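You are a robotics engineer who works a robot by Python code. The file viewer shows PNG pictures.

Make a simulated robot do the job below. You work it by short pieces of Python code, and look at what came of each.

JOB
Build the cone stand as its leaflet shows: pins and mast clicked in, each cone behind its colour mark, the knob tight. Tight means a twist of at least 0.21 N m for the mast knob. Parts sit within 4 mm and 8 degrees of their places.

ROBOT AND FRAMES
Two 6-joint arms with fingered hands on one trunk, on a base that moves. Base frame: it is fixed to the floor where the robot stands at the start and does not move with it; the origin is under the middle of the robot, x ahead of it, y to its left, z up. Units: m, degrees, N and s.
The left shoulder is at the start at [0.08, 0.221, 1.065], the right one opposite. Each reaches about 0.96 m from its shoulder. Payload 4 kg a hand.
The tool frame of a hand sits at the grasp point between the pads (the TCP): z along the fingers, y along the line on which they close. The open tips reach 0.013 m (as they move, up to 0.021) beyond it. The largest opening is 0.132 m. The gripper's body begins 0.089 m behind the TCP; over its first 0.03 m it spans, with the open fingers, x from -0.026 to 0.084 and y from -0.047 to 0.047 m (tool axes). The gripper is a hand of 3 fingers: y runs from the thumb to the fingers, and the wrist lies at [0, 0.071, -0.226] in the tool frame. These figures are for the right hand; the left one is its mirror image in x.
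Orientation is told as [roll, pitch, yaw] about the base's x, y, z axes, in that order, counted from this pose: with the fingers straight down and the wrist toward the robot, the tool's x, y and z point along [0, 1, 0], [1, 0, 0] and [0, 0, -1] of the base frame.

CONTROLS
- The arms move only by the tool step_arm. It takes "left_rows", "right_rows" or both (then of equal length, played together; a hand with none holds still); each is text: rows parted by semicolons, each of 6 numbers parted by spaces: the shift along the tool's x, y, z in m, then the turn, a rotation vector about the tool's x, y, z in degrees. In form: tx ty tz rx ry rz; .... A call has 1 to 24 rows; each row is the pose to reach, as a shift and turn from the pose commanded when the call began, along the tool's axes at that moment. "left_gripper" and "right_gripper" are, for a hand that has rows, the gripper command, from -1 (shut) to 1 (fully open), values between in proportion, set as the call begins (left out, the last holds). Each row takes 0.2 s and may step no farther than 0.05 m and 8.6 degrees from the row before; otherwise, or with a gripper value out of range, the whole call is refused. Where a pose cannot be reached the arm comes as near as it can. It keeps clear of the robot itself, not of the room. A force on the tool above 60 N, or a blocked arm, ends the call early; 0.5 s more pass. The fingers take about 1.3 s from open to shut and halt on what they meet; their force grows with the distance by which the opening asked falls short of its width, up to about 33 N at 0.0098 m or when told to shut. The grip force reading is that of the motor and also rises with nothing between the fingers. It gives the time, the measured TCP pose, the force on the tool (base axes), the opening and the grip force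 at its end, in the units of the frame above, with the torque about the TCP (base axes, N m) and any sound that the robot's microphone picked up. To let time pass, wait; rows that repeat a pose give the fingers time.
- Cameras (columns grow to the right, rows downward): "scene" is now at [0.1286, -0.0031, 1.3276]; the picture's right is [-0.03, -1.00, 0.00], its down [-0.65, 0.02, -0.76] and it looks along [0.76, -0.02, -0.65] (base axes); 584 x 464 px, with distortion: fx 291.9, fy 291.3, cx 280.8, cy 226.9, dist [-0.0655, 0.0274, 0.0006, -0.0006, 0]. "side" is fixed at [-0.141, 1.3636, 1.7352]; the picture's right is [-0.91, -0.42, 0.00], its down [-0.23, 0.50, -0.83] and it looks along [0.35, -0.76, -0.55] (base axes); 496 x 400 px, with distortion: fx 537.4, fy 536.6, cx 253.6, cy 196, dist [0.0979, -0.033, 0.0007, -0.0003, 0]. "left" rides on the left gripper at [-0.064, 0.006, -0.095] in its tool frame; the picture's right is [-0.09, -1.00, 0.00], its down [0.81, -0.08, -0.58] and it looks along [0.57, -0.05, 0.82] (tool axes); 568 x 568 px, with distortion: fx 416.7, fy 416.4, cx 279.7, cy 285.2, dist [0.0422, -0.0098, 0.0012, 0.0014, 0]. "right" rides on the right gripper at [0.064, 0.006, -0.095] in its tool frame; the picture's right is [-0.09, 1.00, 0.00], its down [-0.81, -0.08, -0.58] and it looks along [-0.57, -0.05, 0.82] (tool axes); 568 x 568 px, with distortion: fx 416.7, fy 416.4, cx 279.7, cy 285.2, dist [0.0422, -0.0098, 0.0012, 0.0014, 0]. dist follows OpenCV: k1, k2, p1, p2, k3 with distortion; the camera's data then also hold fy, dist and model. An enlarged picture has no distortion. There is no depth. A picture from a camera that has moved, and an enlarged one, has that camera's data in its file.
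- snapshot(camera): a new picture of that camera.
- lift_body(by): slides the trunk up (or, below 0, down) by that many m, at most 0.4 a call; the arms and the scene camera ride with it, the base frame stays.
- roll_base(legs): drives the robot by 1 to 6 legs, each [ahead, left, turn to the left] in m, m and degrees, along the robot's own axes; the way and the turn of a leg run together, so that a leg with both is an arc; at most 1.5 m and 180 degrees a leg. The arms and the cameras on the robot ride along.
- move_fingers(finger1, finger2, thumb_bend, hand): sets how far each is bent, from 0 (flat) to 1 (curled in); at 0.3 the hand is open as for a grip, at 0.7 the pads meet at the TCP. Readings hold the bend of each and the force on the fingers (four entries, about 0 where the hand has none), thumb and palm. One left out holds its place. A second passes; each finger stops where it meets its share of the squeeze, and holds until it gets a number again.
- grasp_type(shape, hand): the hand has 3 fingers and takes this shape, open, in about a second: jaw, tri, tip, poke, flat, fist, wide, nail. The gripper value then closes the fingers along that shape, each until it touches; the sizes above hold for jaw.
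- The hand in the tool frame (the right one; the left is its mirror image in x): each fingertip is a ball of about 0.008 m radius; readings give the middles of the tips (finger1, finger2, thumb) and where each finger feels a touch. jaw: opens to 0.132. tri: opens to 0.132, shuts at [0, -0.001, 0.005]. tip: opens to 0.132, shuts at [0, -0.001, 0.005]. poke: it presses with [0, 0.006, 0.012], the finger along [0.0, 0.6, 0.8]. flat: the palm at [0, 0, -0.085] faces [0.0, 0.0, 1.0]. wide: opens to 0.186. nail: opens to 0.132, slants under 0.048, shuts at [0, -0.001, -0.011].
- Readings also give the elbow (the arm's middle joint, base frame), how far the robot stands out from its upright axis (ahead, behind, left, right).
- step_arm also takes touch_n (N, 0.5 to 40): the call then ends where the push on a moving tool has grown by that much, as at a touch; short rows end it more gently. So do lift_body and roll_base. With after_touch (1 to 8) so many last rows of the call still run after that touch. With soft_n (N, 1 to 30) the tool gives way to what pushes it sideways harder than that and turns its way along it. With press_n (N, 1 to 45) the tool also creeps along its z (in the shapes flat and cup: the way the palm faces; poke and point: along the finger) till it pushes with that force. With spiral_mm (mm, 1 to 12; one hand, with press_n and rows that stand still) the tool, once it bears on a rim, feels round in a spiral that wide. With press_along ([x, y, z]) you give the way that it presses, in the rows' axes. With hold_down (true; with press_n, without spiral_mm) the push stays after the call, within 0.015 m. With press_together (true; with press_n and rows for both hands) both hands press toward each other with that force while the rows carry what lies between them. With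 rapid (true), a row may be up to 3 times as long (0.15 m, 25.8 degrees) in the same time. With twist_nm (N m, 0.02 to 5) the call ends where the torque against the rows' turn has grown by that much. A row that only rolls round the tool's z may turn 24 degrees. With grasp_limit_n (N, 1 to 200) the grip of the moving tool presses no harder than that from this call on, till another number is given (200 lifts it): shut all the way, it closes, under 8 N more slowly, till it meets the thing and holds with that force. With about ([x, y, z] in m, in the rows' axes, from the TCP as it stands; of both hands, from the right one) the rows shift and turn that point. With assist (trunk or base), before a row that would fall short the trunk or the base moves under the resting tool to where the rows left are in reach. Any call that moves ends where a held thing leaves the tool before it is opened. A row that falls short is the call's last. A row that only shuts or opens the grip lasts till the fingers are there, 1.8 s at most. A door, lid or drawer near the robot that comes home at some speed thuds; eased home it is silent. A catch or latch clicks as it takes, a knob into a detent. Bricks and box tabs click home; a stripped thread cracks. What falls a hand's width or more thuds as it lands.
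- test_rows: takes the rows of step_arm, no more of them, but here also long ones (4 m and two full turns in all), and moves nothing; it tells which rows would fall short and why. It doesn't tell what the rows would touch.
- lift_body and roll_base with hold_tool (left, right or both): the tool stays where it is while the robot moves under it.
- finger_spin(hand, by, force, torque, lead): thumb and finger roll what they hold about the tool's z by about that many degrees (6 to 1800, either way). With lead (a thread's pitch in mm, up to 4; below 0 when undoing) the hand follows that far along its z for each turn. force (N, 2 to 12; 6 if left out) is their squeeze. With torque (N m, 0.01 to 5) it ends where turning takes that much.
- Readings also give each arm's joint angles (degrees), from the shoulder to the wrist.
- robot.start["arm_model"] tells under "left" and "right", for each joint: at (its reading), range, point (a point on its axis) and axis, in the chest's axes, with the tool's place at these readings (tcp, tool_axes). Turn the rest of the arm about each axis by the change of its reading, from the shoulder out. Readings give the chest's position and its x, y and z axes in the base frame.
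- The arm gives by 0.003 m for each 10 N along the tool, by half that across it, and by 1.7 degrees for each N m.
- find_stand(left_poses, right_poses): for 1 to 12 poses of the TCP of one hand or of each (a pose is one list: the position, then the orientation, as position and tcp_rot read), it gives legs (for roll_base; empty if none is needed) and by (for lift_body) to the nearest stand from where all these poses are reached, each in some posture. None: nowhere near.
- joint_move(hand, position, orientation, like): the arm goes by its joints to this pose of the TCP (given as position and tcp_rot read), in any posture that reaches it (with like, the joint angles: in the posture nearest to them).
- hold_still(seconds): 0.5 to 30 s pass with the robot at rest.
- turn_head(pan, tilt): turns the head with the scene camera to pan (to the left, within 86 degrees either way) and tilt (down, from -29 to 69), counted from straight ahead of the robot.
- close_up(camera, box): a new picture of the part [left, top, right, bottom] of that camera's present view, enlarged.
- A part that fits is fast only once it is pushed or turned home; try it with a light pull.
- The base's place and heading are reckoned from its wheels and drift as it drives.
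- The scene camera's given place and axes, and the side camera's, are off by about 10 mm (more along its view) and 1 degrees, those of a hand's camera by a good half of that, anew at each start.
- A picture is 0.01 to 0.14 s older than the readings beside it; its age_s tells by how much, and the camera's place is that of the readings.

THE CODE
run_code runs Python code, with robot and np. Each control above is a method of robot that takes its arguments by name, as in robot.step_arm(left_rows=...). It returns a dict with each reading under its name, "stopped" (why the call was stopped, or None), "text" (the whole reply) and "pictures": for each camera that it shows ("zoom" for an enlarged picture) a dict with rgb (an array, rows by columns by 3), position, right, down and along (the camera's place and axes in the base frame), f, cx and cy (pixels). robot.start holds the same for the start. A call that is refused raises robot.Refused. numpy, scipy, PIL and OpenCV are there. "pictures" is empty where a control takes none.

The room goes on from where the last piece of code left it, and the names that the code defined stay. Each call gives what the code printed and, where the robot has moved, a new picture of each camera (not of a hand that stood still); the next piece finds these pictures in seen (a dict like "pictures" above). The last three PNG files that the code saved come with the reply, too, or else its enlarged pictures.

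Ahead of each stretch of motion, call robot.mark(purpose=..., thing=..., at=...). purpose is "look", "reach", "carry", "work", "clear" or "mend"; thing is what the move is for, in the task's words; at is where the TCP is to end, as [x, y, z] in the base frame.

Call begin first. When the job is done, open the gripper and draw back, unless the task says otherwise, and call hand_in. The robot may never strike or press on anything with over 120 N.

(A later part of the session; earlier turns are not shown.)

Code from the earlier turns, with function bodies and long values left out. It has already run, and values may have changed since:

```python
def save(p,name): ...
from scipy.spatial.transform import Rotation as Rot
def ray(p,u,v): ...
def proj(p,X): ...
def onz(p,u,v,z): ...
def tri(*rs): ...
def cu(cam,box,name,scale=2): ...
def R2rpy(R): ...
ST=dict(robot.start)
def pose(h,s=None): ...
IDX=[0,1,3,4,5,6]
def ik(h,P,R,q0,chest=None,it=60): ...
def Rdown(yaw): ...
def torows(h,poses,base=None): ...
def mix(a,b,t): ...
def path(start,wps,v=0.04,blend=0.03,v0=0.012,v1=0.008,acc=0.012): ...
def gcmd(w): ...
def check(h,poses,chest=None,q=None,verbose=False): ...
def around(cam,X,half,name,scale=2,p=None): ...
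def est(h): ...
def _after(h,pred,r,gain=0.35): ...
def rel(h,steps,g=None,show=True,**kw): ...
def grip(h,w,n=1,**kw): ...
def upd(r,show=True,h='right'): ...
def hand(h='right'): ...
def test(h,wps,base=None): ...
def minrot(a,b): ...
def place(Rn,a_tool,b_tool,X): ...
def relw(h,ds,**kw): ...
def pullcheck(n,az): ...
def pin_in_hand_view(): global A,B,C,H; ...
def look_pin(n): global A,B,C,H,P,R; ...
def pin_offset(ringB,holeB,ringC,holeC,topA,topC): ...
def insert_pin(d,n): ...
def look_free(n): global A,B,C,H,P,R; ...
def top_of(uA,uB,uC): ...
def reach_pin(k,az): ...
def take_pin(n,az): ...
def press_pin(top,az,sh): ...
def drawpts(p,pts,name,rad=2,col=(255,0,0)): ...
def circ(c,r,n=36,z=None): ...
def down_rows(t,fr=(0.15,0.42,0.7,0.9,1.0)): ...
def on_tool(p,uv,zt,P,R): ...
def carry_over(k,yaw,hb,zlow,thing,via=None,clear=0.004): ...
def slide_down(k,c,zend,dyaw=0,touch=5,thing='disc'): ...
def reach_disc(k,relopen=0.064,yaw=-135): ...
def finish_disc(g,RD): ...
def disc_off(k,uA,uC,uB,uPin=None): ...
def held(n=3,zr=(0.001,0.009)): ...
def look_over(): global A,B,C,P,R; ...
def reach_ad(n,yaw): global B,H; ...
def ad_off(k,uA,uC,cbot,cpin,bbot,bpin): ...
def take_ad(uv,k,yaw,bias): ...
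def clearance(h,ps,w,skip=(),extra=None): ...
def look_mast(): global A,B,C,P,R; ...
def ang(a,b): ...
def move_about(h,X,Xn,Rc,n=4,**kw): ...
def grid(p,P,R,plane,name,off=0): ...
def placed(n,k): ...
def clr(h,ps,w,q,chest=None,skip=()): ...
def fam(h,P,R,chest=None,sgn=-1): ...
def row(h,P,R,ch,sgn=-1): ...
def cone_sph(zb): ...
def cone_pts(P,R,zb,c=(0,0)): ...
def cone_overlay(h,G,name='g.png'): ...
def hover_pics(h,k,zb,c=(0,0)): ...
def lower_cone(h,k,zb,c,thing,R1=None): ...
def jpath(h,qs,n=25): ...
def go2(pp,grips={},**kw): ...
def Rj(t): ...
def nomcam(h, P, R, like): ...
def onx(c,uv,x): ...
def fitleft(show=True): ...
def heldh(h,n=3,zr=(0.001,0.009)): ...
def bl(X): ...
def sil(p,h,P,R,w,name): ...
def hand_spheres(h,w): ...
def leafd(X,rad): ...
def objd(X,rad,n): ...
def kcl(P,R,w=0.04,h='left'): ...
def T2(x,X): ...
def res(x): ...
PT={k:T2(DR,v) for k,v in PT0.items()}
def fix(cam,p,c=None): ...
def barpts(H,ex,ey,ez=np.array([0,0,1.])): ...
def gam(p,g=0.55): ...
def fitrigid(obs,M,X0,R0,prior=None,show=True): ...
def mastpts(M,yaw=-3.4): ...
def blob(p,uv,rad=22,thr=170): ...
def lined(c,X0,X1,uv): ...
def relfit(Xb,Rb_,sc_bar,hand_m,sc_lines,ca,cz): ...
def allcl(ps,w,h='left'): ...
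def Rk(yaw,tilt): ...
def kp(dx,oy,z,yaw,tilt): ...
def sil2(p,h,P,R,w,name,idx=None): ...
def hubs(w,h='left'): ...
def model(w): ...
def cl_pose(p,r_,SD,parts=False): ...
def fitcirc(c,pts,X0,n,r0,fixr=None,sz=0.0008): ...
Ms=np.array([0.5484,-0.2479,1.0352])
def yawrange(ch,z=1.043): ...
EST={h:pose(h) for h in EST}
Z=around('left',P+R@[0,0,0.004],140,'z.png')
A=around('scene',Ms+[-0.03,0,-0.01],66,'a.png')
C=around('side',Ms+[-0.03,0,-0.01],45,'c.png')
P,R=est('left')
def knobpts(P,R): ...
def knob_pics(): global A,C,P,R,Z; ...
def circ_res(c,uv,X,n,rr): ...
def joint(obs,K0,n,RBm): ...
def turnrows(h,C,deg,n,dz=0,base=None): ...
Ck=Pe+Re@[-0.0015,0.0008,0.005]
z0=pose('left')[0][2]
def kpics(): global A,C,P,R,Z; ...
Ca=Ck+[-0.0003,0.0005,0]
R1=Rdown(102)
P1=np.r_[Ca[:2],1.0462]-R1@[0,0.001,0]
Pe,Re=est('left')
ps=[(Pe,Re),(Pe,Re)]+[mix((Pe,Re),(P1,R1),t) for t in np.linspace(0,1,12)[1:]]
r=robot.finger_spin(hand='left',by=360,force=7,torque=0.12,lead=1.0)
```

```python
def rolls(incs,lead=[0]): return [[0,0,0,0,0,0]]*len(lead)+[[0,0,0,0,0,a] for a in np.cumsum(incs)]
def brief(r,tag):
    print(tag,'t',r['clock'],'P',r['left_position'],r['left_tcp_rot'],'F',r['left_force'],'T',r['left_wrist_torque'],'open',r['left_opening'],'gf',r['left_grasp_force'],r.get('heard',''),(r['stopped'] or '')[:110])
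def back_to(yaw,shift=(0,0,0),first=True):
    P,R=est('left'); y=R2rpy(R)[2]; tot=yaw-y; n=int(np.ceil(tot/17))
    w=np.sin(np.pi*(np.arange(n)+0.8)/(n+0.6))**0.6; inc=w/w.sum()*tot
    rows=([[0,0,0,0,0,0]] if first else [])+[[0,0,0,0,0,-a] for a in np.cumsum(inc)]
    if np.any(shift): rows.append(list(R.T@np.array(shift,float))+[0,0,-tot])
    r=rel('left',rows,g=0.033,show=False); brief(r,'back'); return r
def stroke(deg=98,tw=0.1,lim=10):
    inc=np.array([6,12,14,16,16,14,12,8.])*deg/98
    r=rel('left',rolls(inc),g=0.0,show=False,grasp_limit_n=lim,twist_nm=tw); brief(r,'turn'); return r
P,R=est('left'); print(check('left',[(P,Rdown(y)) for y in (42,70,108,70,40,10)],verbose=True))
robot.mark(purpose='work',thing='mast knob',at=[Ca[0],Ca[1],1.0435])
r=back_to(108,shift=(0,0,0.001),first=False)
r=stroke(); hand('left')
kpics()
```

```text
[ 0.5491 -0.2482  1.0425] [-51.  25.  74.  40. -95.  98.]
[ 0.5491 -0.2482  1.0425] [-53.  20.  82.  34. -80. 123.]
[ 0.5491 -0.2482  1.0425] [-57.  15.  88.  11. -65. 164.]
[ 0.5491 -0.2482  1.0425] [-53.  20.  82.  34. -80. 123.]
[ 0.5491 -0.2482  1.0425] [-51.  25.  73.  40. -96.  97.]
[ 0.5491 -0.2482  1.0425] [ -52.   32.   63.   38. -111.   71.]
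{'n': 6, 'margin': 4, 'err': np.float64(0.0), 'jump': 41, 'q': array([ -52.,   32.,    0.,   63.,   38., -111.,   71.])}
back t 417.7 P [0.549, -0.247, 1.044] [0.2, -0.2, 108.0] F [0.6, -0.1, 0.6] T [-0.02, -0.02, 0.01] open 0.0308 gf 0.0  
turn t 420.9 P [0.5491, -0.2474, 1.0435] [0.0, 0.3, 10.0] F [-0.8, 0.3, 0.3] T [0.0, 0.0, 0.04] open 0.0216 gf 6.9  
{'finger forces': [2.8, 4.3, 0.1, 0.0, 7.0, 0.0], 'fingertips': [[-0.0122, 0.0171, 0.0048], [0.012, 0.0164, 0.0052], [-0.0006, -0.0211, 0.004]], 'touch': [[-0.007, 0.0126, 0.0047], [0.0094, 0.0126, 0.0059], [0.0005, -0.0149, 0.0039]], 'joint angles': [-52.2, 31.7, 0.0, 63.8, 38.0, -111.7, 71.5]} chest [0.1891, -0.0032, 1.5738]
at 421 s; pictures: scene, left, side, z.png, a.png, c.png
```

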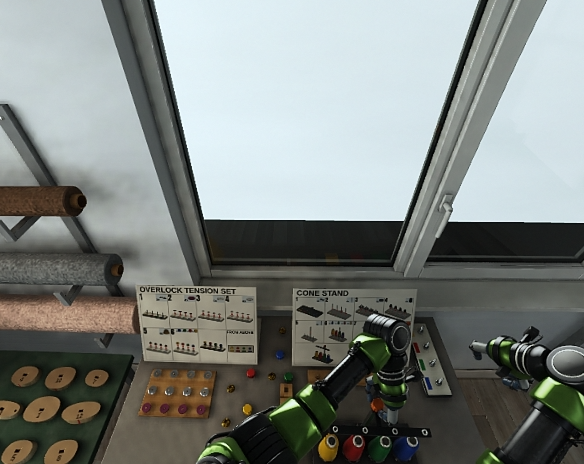

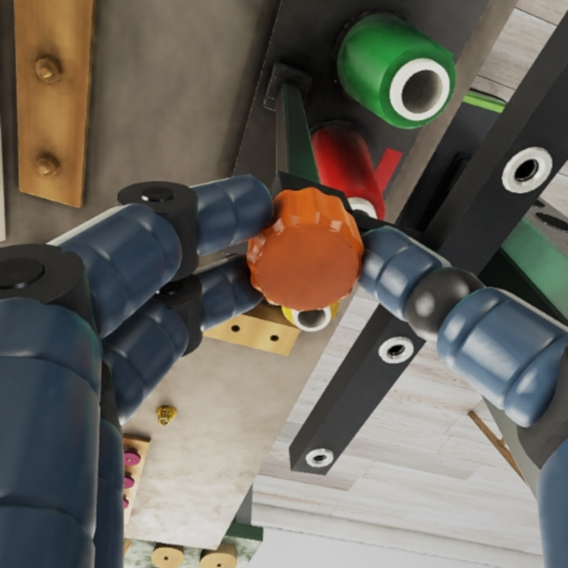

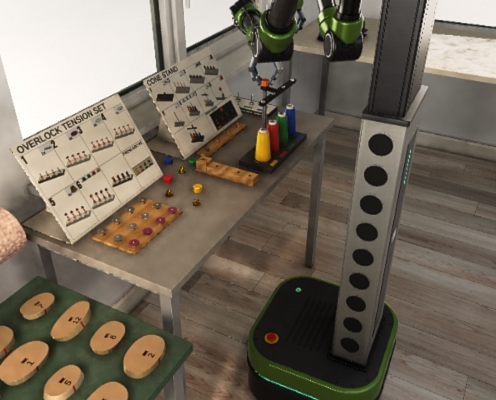

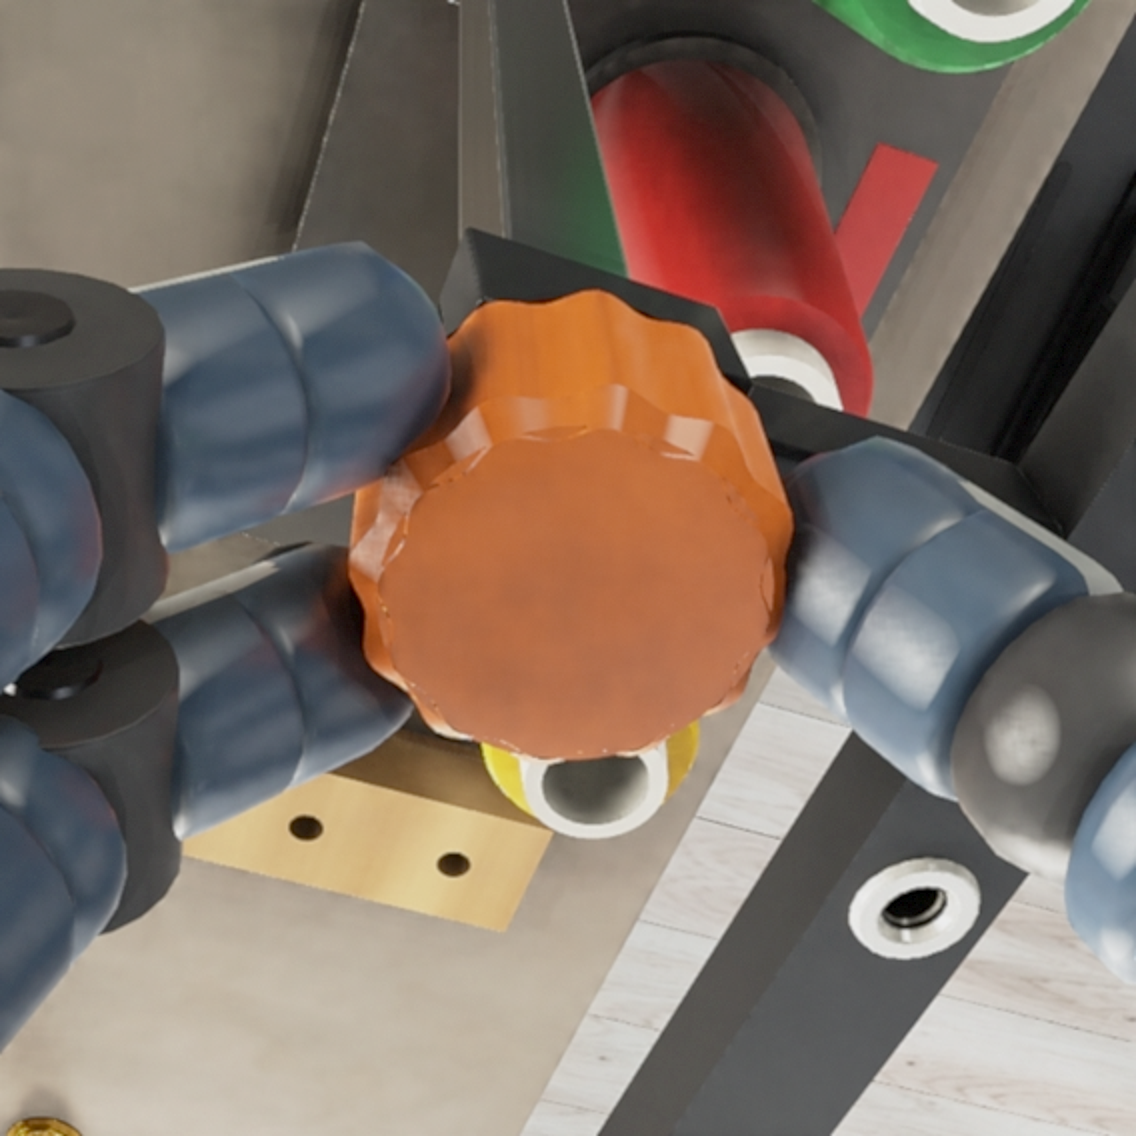

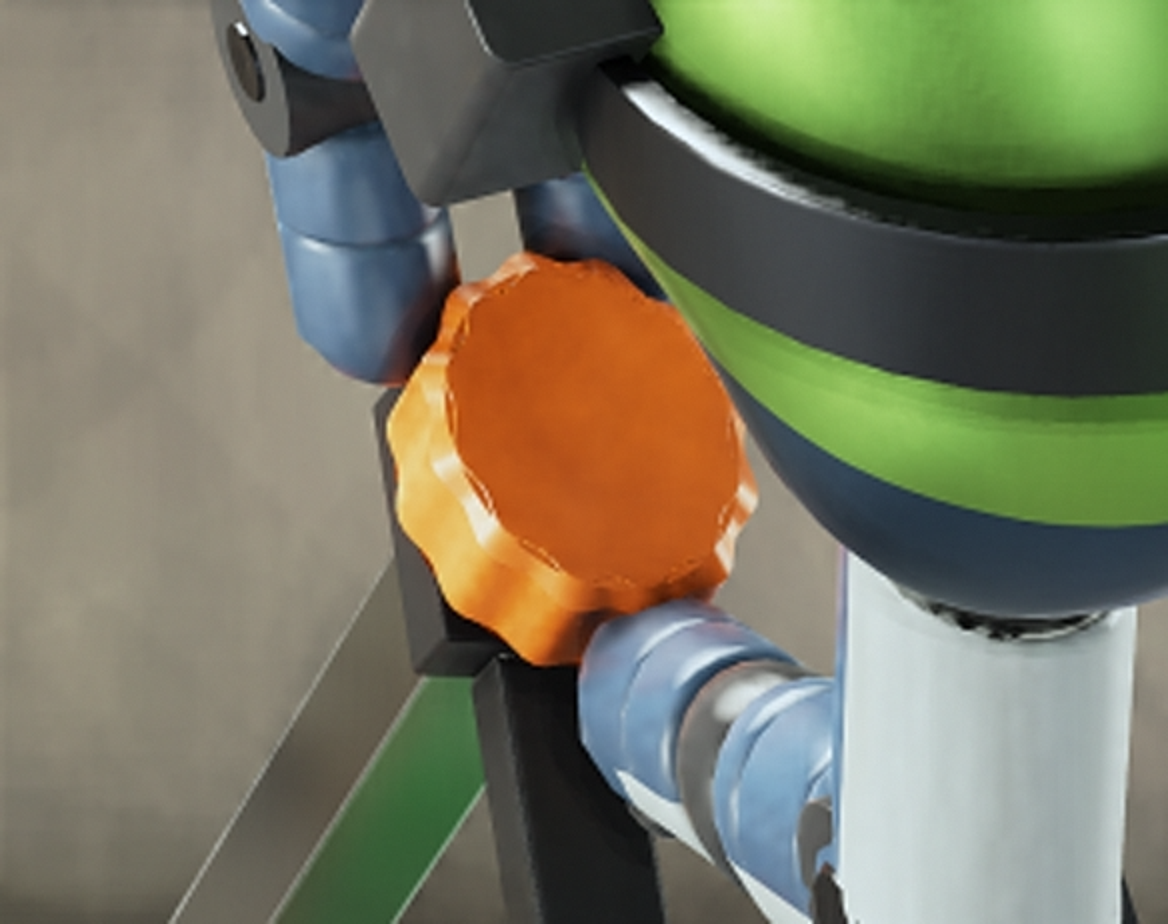

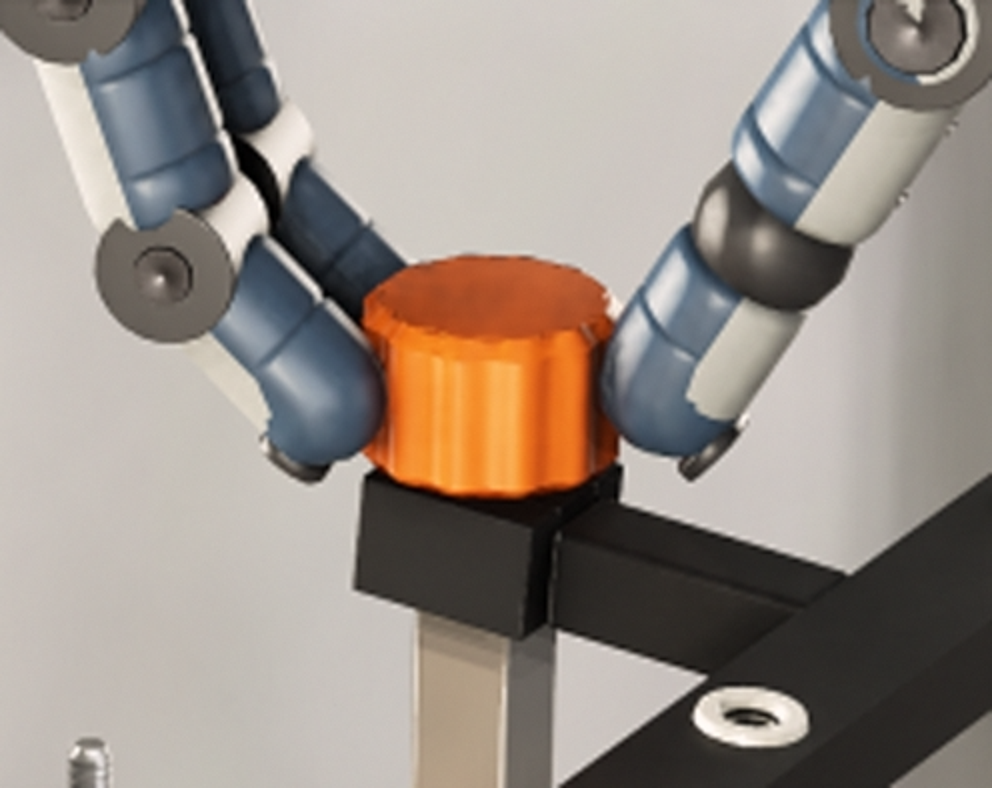

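```python
def ktop():
    p=robot.close_up(camera='side',box=KB)['pictures']['zoom']['rgb'].astype(float)
    m=(p[...,0]>1.6*p[...,2]+20)&(p[...,0]>p[...,1]*1.15)
    col=m[:,232:262]; t=np.mean([np.argmax(c) for c in col.T]); b=np.mean([len(c)-np.argmax(c[::-1]) for c in col.T]); return round(t,1),round(b,1)
ps_=robot.snapshot(camera='side')['pictures']['side']; u,v=proj(fix('side',ps_),Ms)[0]; KB=[int(round(u-16)),int(round(v-16*400/496)),int(round(u+16)),int(round(v+16*400/496))]
print(ktop())
for i in range(5):
    r=back_to(108)
    if r['stopped']: break
    r=stroke(); print('   top',ktop())
    if r['stopped'] or np.hypot(*r['left_force'][:2])>6: break
kpics()
```

```text
(np.float64(128.1), np.float64(250.8))
back t 423.6 P [0.5491, -0.2473, 1.0439] [0.5, -0.2, 108.1] F [0.2, 0.6, -0.5] T [-0.01, 0.0, -0.04] open 0.0325 gf 0.1  
turn t 426.8 P [0.5492, -0.2464, 1.0431] [0.2, 0.2, 9.7] F [-0.7, 1.3, 0.4] T [0.0, 0.03, 0.02] open 0.0218 gf 10.3  
   top (np.float64(129.4), np.float64(251.5))
back t 429.4 P [0.5493, -0.2471, 1.0447] [0.5, 0.1, 107.8] F [0.5, -0.2, 0.7] T [-0.01, 0.01, 0.01] open 0.0334 gf 0.1  
turn t 432.6 P [0.5481, -0.2461, 1.0444] [0.1, 0.4, 10.0] F [-0.5, 1.2, 0.6] T [0.03, -0.01, 0.02] open 0.0243 gf 6.6  
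   top (np.float64(130.2), np.float64(252.5))
back t 435.3 P [0.5504, -0.2482, 1.0441] [0.3, 0.0, 108.1] F [0.5, 0.7, -0.1] T [-0.03, -0.02, -0.01] open 0.0346 gf 0.1  
turn t 438.1 P [0.5486, -0.2462, 1.0438] [0.1, 0.7, 9.8] F [2.4, 1.4, -0.2] T [0.01, -0.06, 0.01] open 0.0241 gf 8.0  
   top (np.float64(131.6), np.float64(253.6))
back t 440.8 P [0.5488, -0.2466, 1.0443] [0.5, -0.2, 108.0] F [0.2, 0.8, -0.1] T [0.02, -0.01, 0.0] open 0.0339 gf 0.1  
turn t 443.6 P [0.5486, -0.2462, 1.0435] [-0.2, 0.4, 10.0] F [2.7, 3.4, -0.3] T [0.0, -0.05, 0.07] open 0.0246 gf 10.7  
   top (np.float64(132.3), np.float64(254.5))
back t 447.1 P [0.5502, -0.2478, 1.0431] [0.4, 0.1, 108.2] F [-0.1, 0.8, -0.2] T [0.0, 0.0, -0.01] open 0.0319 gf 0.0  
turn t 450.1 P [0.5483, -0.2484, 1.044] [-0.2, 0.2, 10.1] F [-1.9, -2.1, 0.4] T [0.01, 0.02, 0.04] open 0.0213 gf 10.0  
   top (np.float64(133.9), np.float64(256.3))
at 450 s; pictures: scene, side, z.png, a.png, c.png
```

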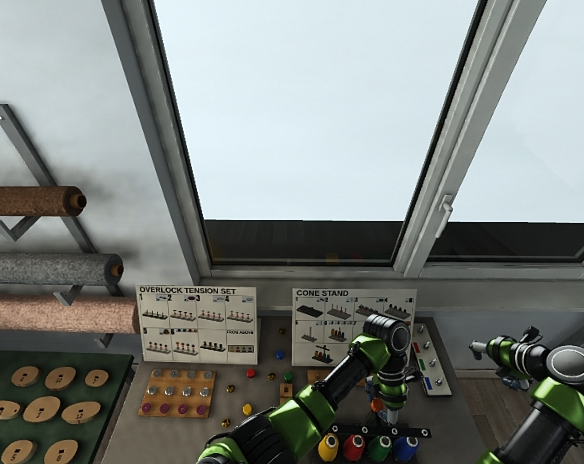

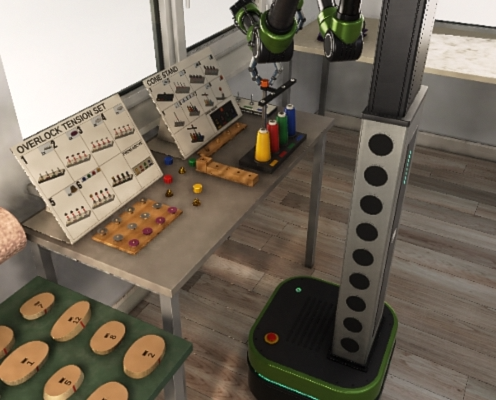

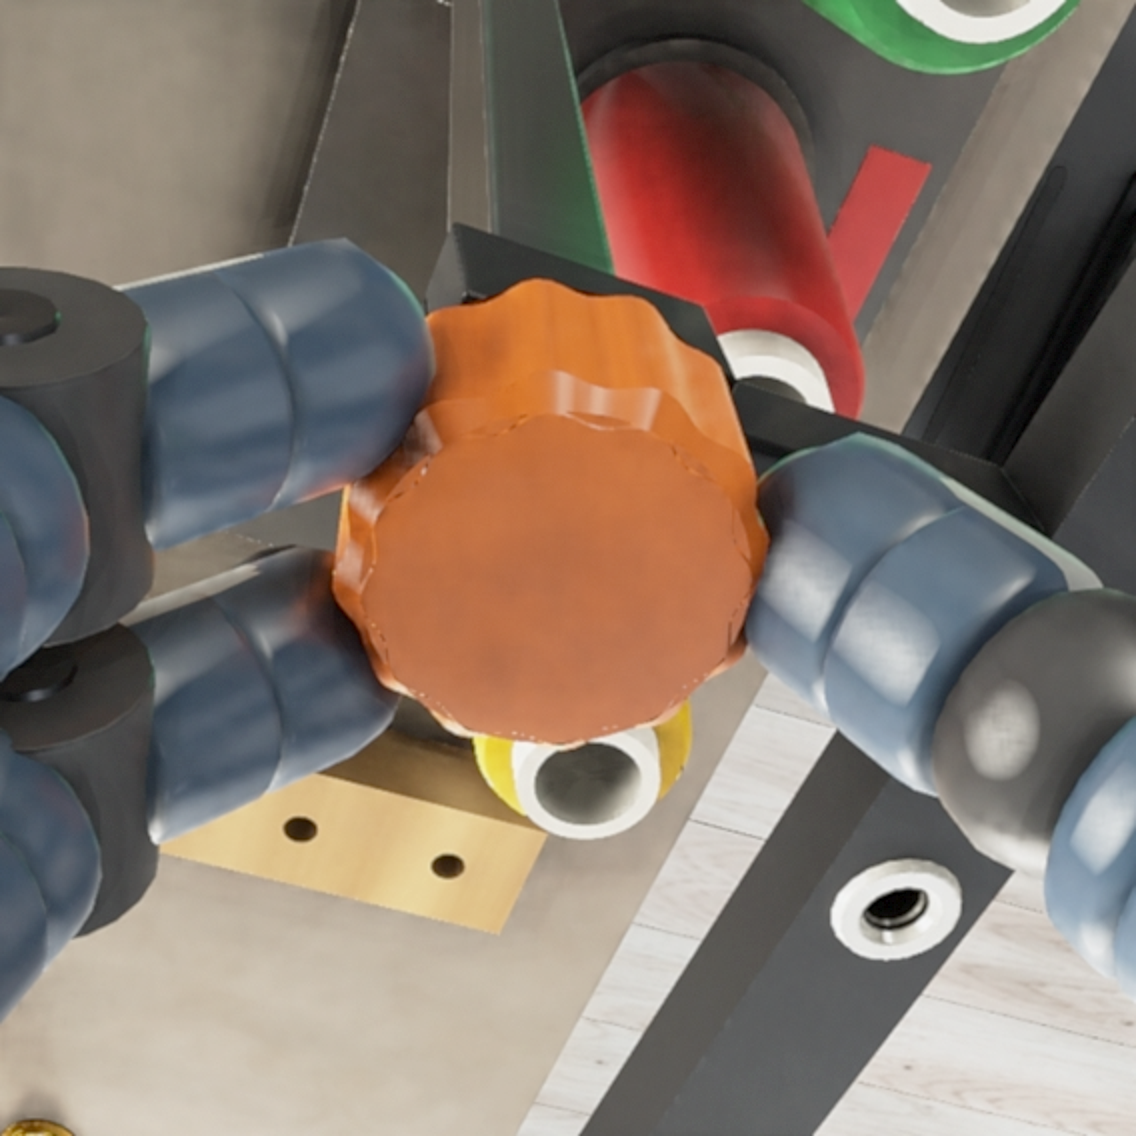

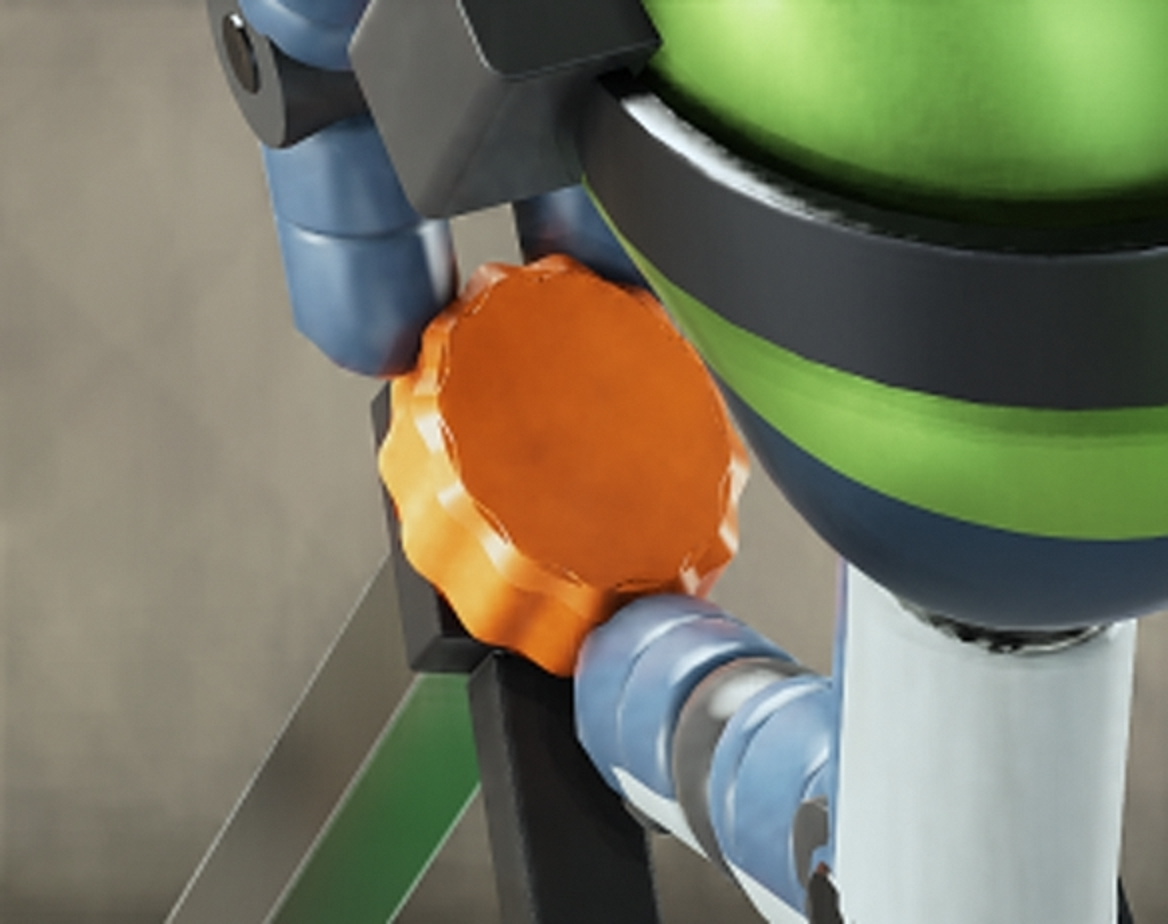

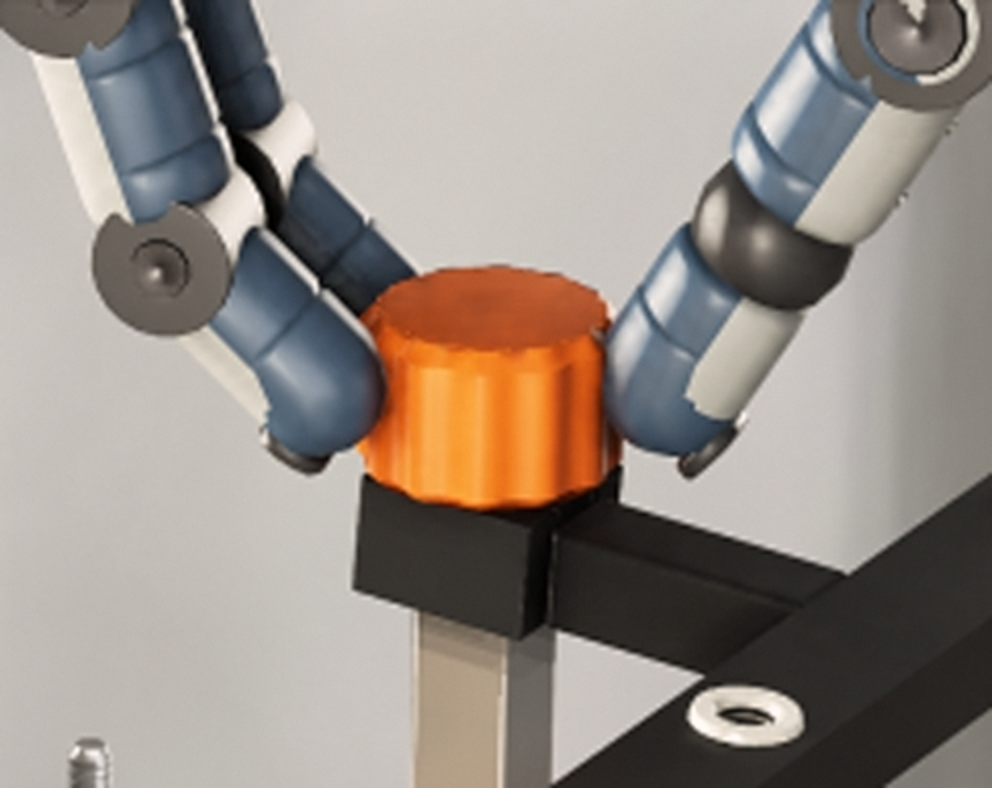

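```python
for i in range(5):
    r=back_to(108,shift=(0,0,-0.0012) if i==0 else (0,0,0))
    if r['stopped']: break
    r=stroke(); print('   top',ktop())
    if r['stopped'] or np.hypot(*r['left_force'][:2])>6 or r['left_wrist_torque'][2]>0.1: break
kpics()
```

```text
back t 452.8 P [0.5492, -0.2474, 1.0434] [0.5, -0.3, 108.1] F [-0.5, -0.6, 0.3] T [0.0, 0.0, 0.0] open 0.0324 gf 0.0  
turn t 455.6 P [0.549, -0.2476, 1.0421] [0.0, 0.4, 9.7] F [2.9, 0.7, 0.5] T [-0.02, -0.02, 0.02] open 0.0224 gf 9.4  
   top (np.float64(135.0), np.float64(256.9))
back t 458.2 P [0.5477, -0.2472, 1.0425] [0.2, 0.0, 108.1] F [-0.4, 0.2, 0.7] T [0.0, -0.01, -0.01] open 0.033 gf 0.0  
turn t 461.1 P [0.5489, -0.2467, 1.0425] [0.0, 0.2, 10.0] F [2.2, 0.5, -0.6] T [-0.01, -0.05, 0.02] open 0.0228 gf 7.5  
   top (np.float64(136.0), np.float64(258.0))
back t 463.7 P [0.55, -0.2477, 1.0419] [0.3, 0.1, 108.0] F [0.7, 0.6, -0.5] T [-0.03, 0.03, 0.02] open 0.0336 gf 0.1  
turn t 466.5 P [0.5485, -0.2467, 1.0415] [0.0, 0.4, 10.2] F [-0.9, 0.3, 0.3] T [0.0, 0.02, 0.01] open 0.0224 gf 10.5  
   top (np.float64(137.0), np.float64(258.6))
back t 469.1 P [0.5488, -0.2469, 1.0418] [0.2, 0.1, 107.9] F [-0.5, 0.3, 0.0] T [0.0, 0.02, 0.04] open 0.0327 gf 0.1  
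turn t 472.4 P [0.5486, -0.247, 1.0414] [0.0, 0.3, 9.9] F [-0.2, -0.3, 0.4] T [-0.01, 0.01, 0.0] open 0.0222 gf 9.8  
   top (np.float64(138.2), np.float64(259.6))
back t 475.0 P [0.5488, -0.2472, 1.042] [0.3, 0.1, 108.1] F [0.2, -0.5, 0.4] T [-0.01, 0.01, 0.02] open 0.033 gf 0.1  
turn t 478.0 P [0.5481, -0.2471, 1.0416] [-0.2, 0.4, 10.3] F [0.1, -0.4, -0.6] T [0.03, -0.01, 0.11] open 0.023 gf 10.0  
   top (np.float64(139.3), np.float64(260.6))
at 478 s; pictures: scene, side, z.png, a.png, c.png
```

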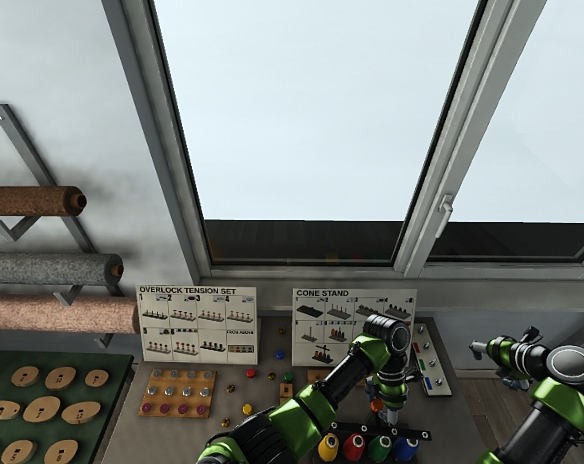

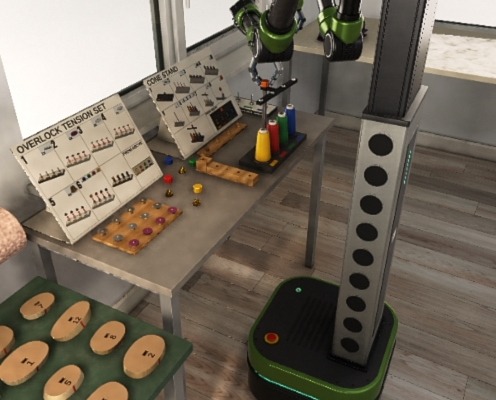

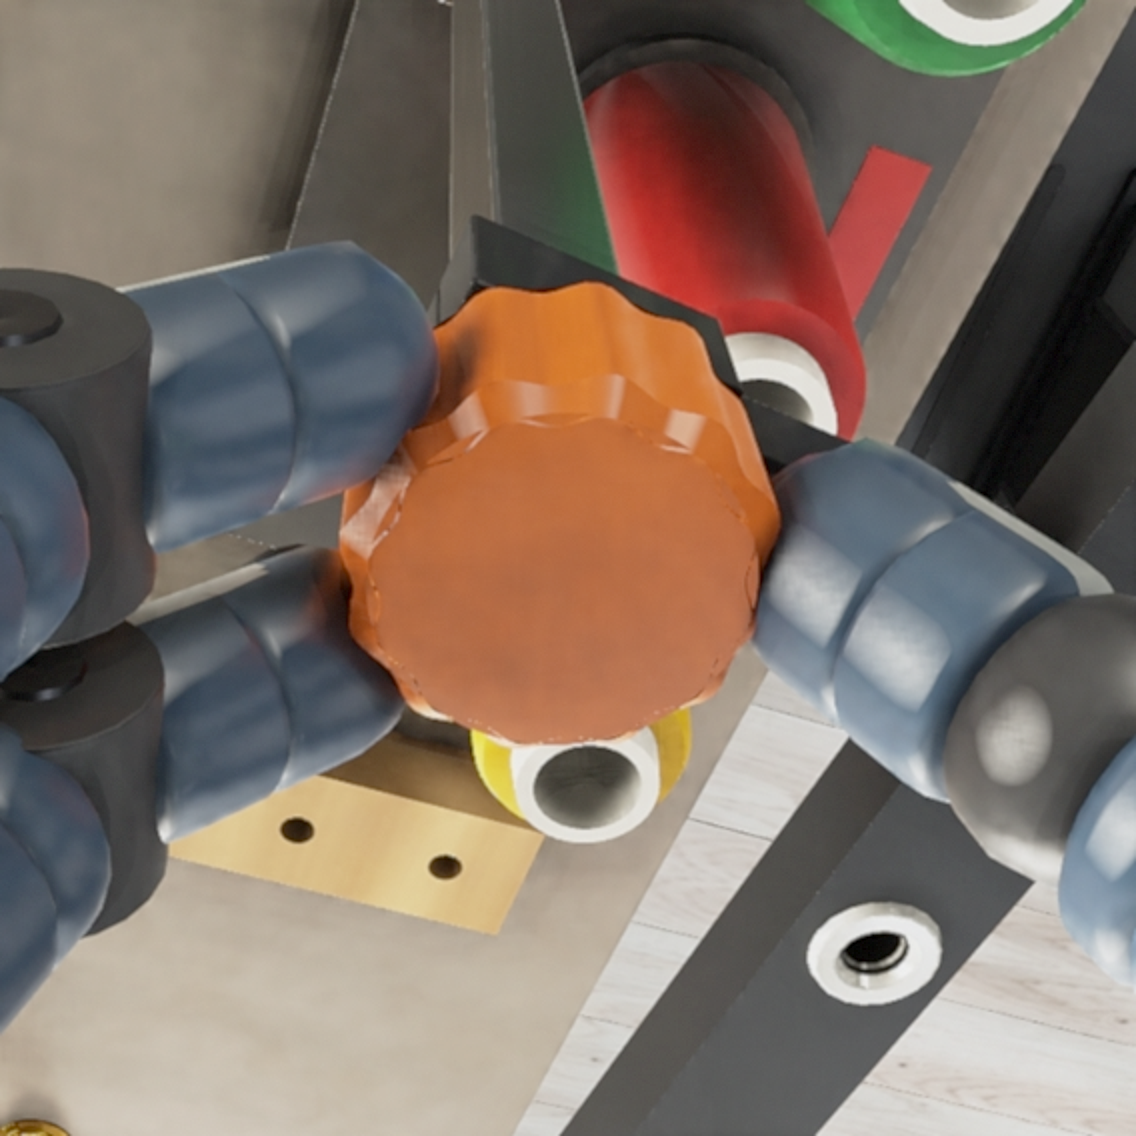

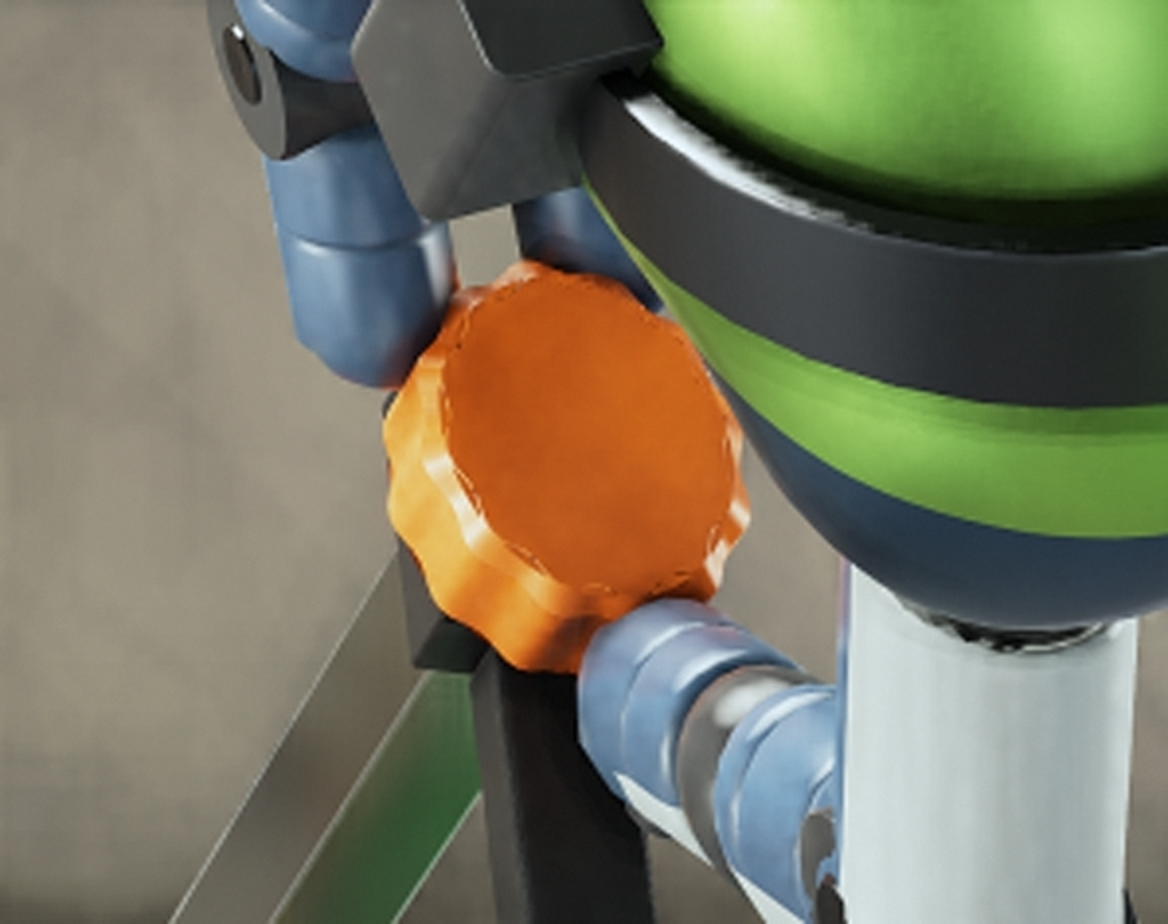

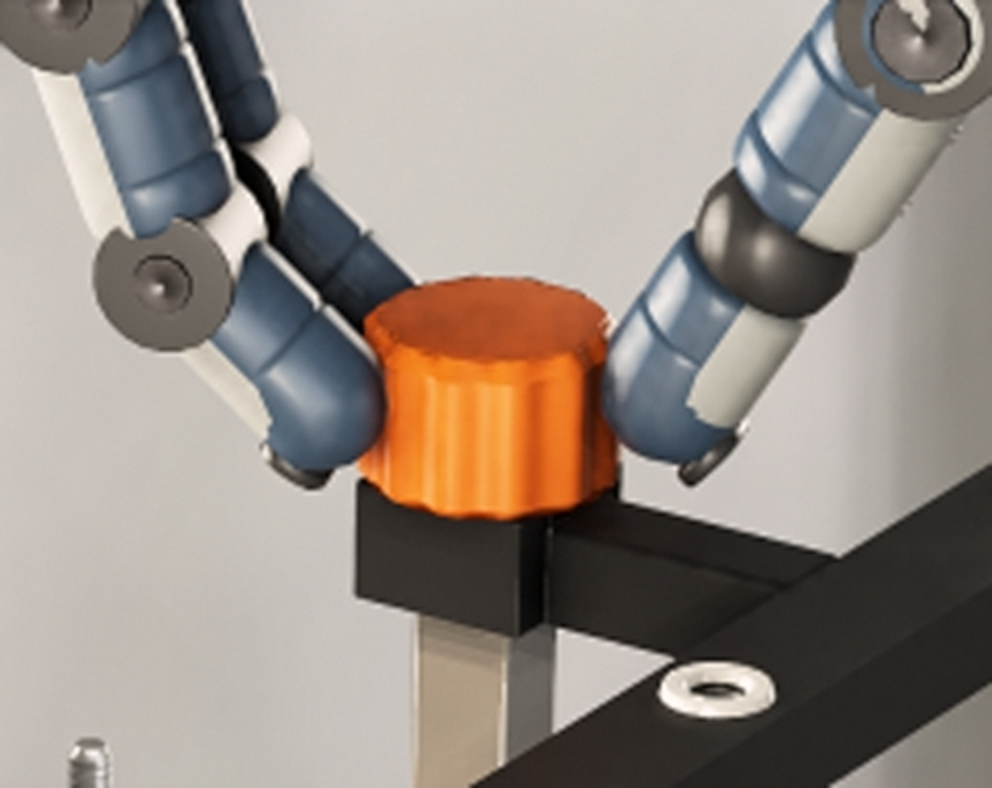

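```python
A=around('scene',[0.50,-0.243,1.0],70,'a.png'); C=around('side',[0.51,-0.243,1.02],40,'c.png')
print(ST['left_wrist_torque'])
```

```text
[0.03, -0.01, 0.11]
at 478 s; pictures: a.png, c.png
```

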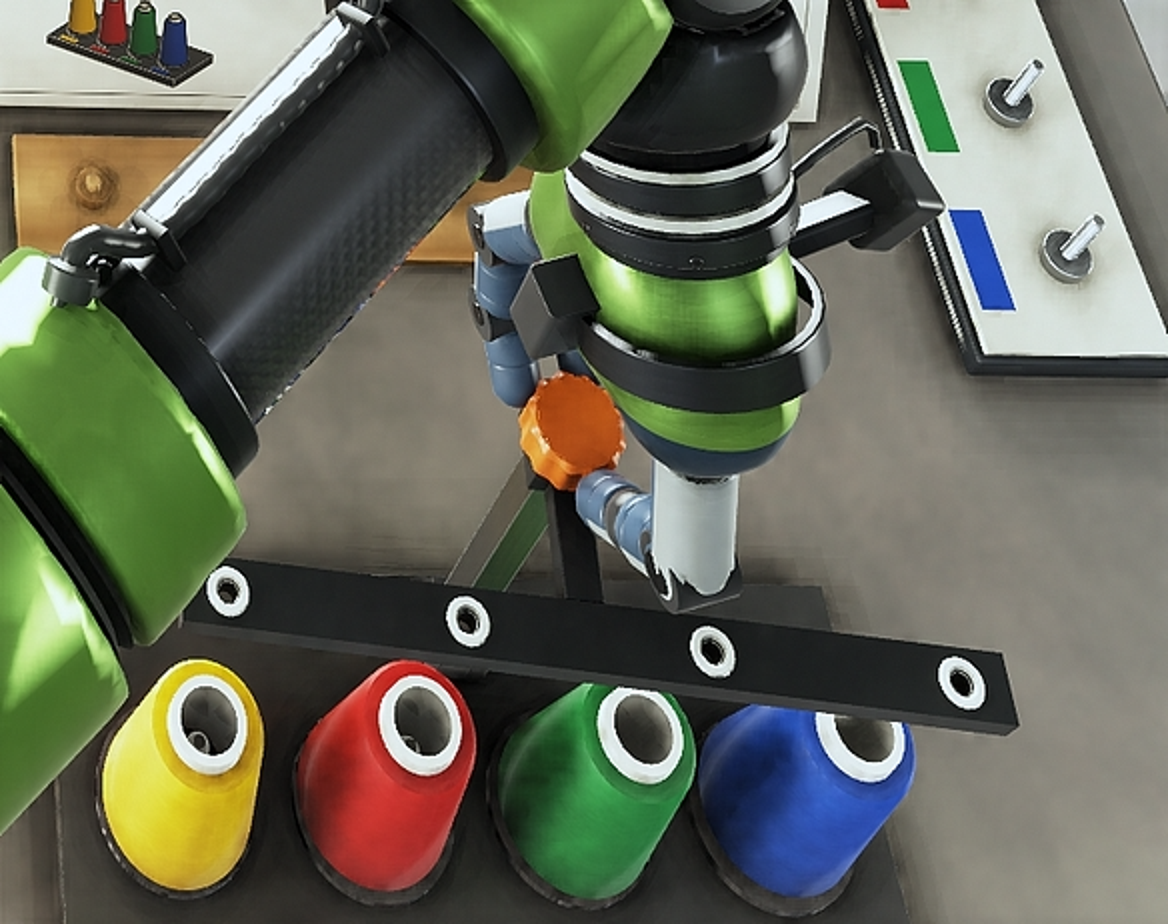

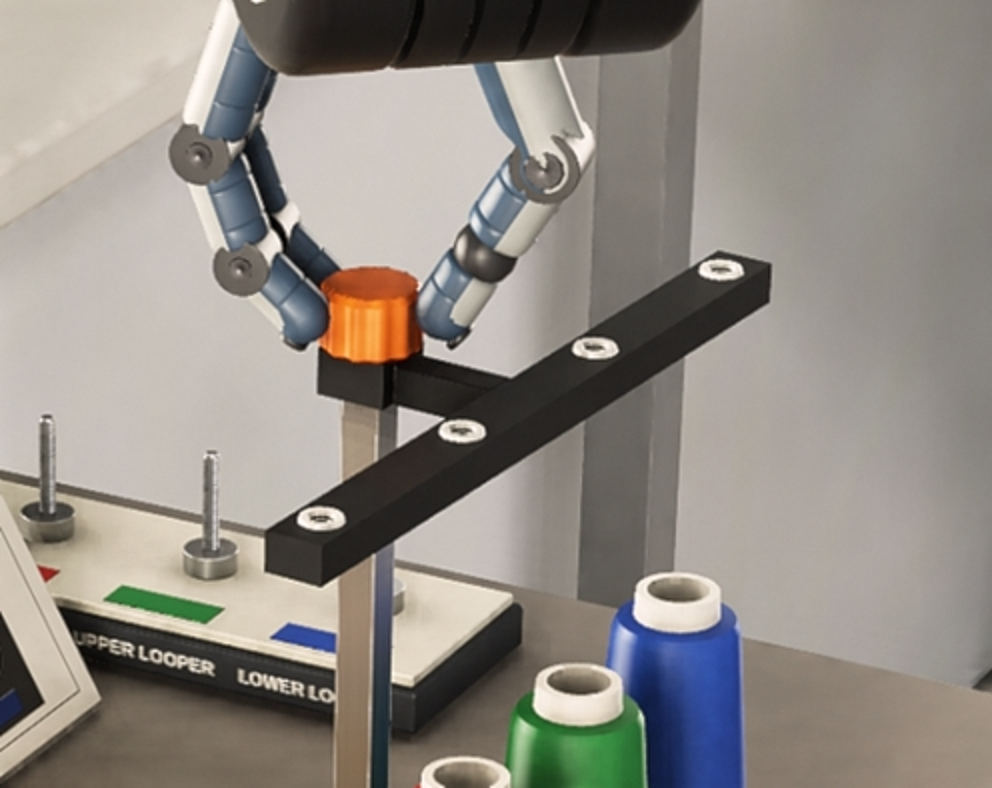

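```python
def barpose(A,C,pairs):
    ca,cc=fix('scene',A),fix('side',C); E=[]
    for a,b in pairs:
        X,e=tri(ray(ca,*a),ray(cc,*b)); E.append(X); print(X,e)
    E=np.array(E); d=E[0]-E[-1]; print('bar yaw',np.degrees(np.arctan2(d[1],d[0]))-90,'roll',np.degrees(np.arcsin(d[2]/np.linalg.norm(d))),'mid',E.mean(0),'pins mid',(PT['h2']+PT['h3'])/2); return E
E=barpose(A,C,(((227,591),(321,518)),((467,621),(462,431)),((713,652),(595,348)),((962,683),(720,269))))
ca,cc=fix('scene',A),fix('side',C)
for n,a,b in (('red',(421,716),(465,775)),('green',(641,725),(579,681)),('blue',(861,722),(678,590))): print(n,tri(ray(ca,*a),ray(cc,*b)))
print('base BR',onz(ca,820,588,0.8012),PT['baseBRtop'],'knob top',tri(ray(ca,578,425),ray(cc,371,286)))
d=PT['h1']-PT['h4']; print('row yaw',np.degrees(np.arctan2(d[1],d[0]))-90)
```

```text
[ 0.5127 -0.133   1.0242] [0.0, 0.0]
[ 0.5023 -0.2043  1.0239] [0.1, 0.1]
[ 0.492  -0.2759  1.0237] [0.0, 0.0]
[ 0.4818 -0.347   1.0238] [0.0, 0.0]
bar yaw -8.217870803022691 roll 0.09105691305423015 mid [ 0.4972 -0.24    1.0239] pins mid [ 0.4968 -0.2441  0.8012]
red (array([ 0.5001, -0.2077,  0.9196]), [0.6, 0.6])
green (array([ 0.4949, -0.2799,  0.9196]), [0.7, 0.7])
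blue (array([ 0.4929, -0.3531,  0.9192]), [0.9, 0.9])
base BR [ 0.559  -0.3975  0.8012] [ 0.5589 -0.398   0.8011] knob top (array([ 0.5483, -0.2474,  1.0423]), [0.4, 0.4])
row yaw -3.414125042914449
at 478 s; pictures: none, as the robot has not moved
```

```python
Cx=np.array([0.5483,-0.2474,0])
def barframe(yaw): return Rot.from_euler('z',yaw,degrees=True).as_matrix()
def barpt(yaw,a,b,z): return Cx+barframe(yaw)@[a,b,0]+[0,0,z]
def rpose(yawbar,dyaw,beta,gam_=0,a=-0.052,z=1.0185):
    B=barframe(yawbar); R=B@Rot.from_euler('y',gam_,degrees=True).as_matrix()@Rot.from_euler('x',beta,degrees=True).as_matrix()@Rdown(180+dyaw)
    return barpt(yawbar,a,-0.103,z)-R@[0,0,0.005],R
def dmin(pr,pl,wr=0.03,wl=0.03):
    Sr=hand_spheres('right',wr); Sl=model(wl); a=pr[0]+Sr[:,:3]@pr[1].T; b=pl[0]+Sl[:,:3]@pl[1].T
    D=np.linalg.norm(a[:,None]-b[None],axis=2)-Sr[:,3][:,None]-Sl[:,3][None]; return round(float(D.min()),3)
EST['right']=pose('right'); Pl=est('left')[0]
for dyaw,beta in ((0,0),(0,15),(0,25),(15,15),(20,25),(0,35)):
    pr=rpose(-8.2,dyaw,beta); q_=ik('right',*pr,ST['right_joint angles'])
    ps=path(est('right'),[(pr[0]+[0,-0.01,0.04],pr[1]),pr],0.04,0.02)
    print(dyaw,beta,np.round(pr[1][:,2],2),np.round(q_[0][IDX]),check('right',ps)['margin'],test('right',ps)[:120],[dmin(pr,(Pl,Rdown(y))) for y in(108,80,55,30,10)])
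```

```text
0 0 [ 0.  0. -1.] [ 36. -31. 130.  20. -64. 149.] 11 right hand would fall short: row 9, 10, 11, 12 (row 9: the arm would meet the robot's body; short by 0.011 m and 3.0 deg [0.033, 0.031, 0.028, 0.028, 0.03]
0 15 [ 0.04  0.26 -0.97] [ 51. -26. 126.  36. -78. 142.] 14 right hand would fall short: row 13 (row 13: the arm would meet the robot's body; short by 0.004 m and 0.0 degrees; the  [0.051, 0.047, 0.049, 0.054, 0.049]
0 25 [ 0.06  0.42 -0.91] [ 57. -21. 120.  44. -86. 142.] 14 every row is in reach [0.06, 0.055, 0.057, 0.07, 0.065]
15 15 [ 0.04  0.26 -0.97] [ 53. -23. 123.  44. -87. 128.] 14 every row is in reach [0.041, 0.035, 0.037, 0.056, 0.046]
20 25 [ 0.06  0.42 -0.91] [ 60. -18. 117.  53. -97. 125.] 12 every row is in reach [0.046, 0.04, 0.041, 0.058, 0.06]
0 35 [ 0.08  0.57 -0.82] [ 62. -17. 114.  51. -93. 144.] 13 every row is in reach [0.067, 0.061, 0.062, 0.07, 0.078]
at 478 s; pictures: scene, side
```

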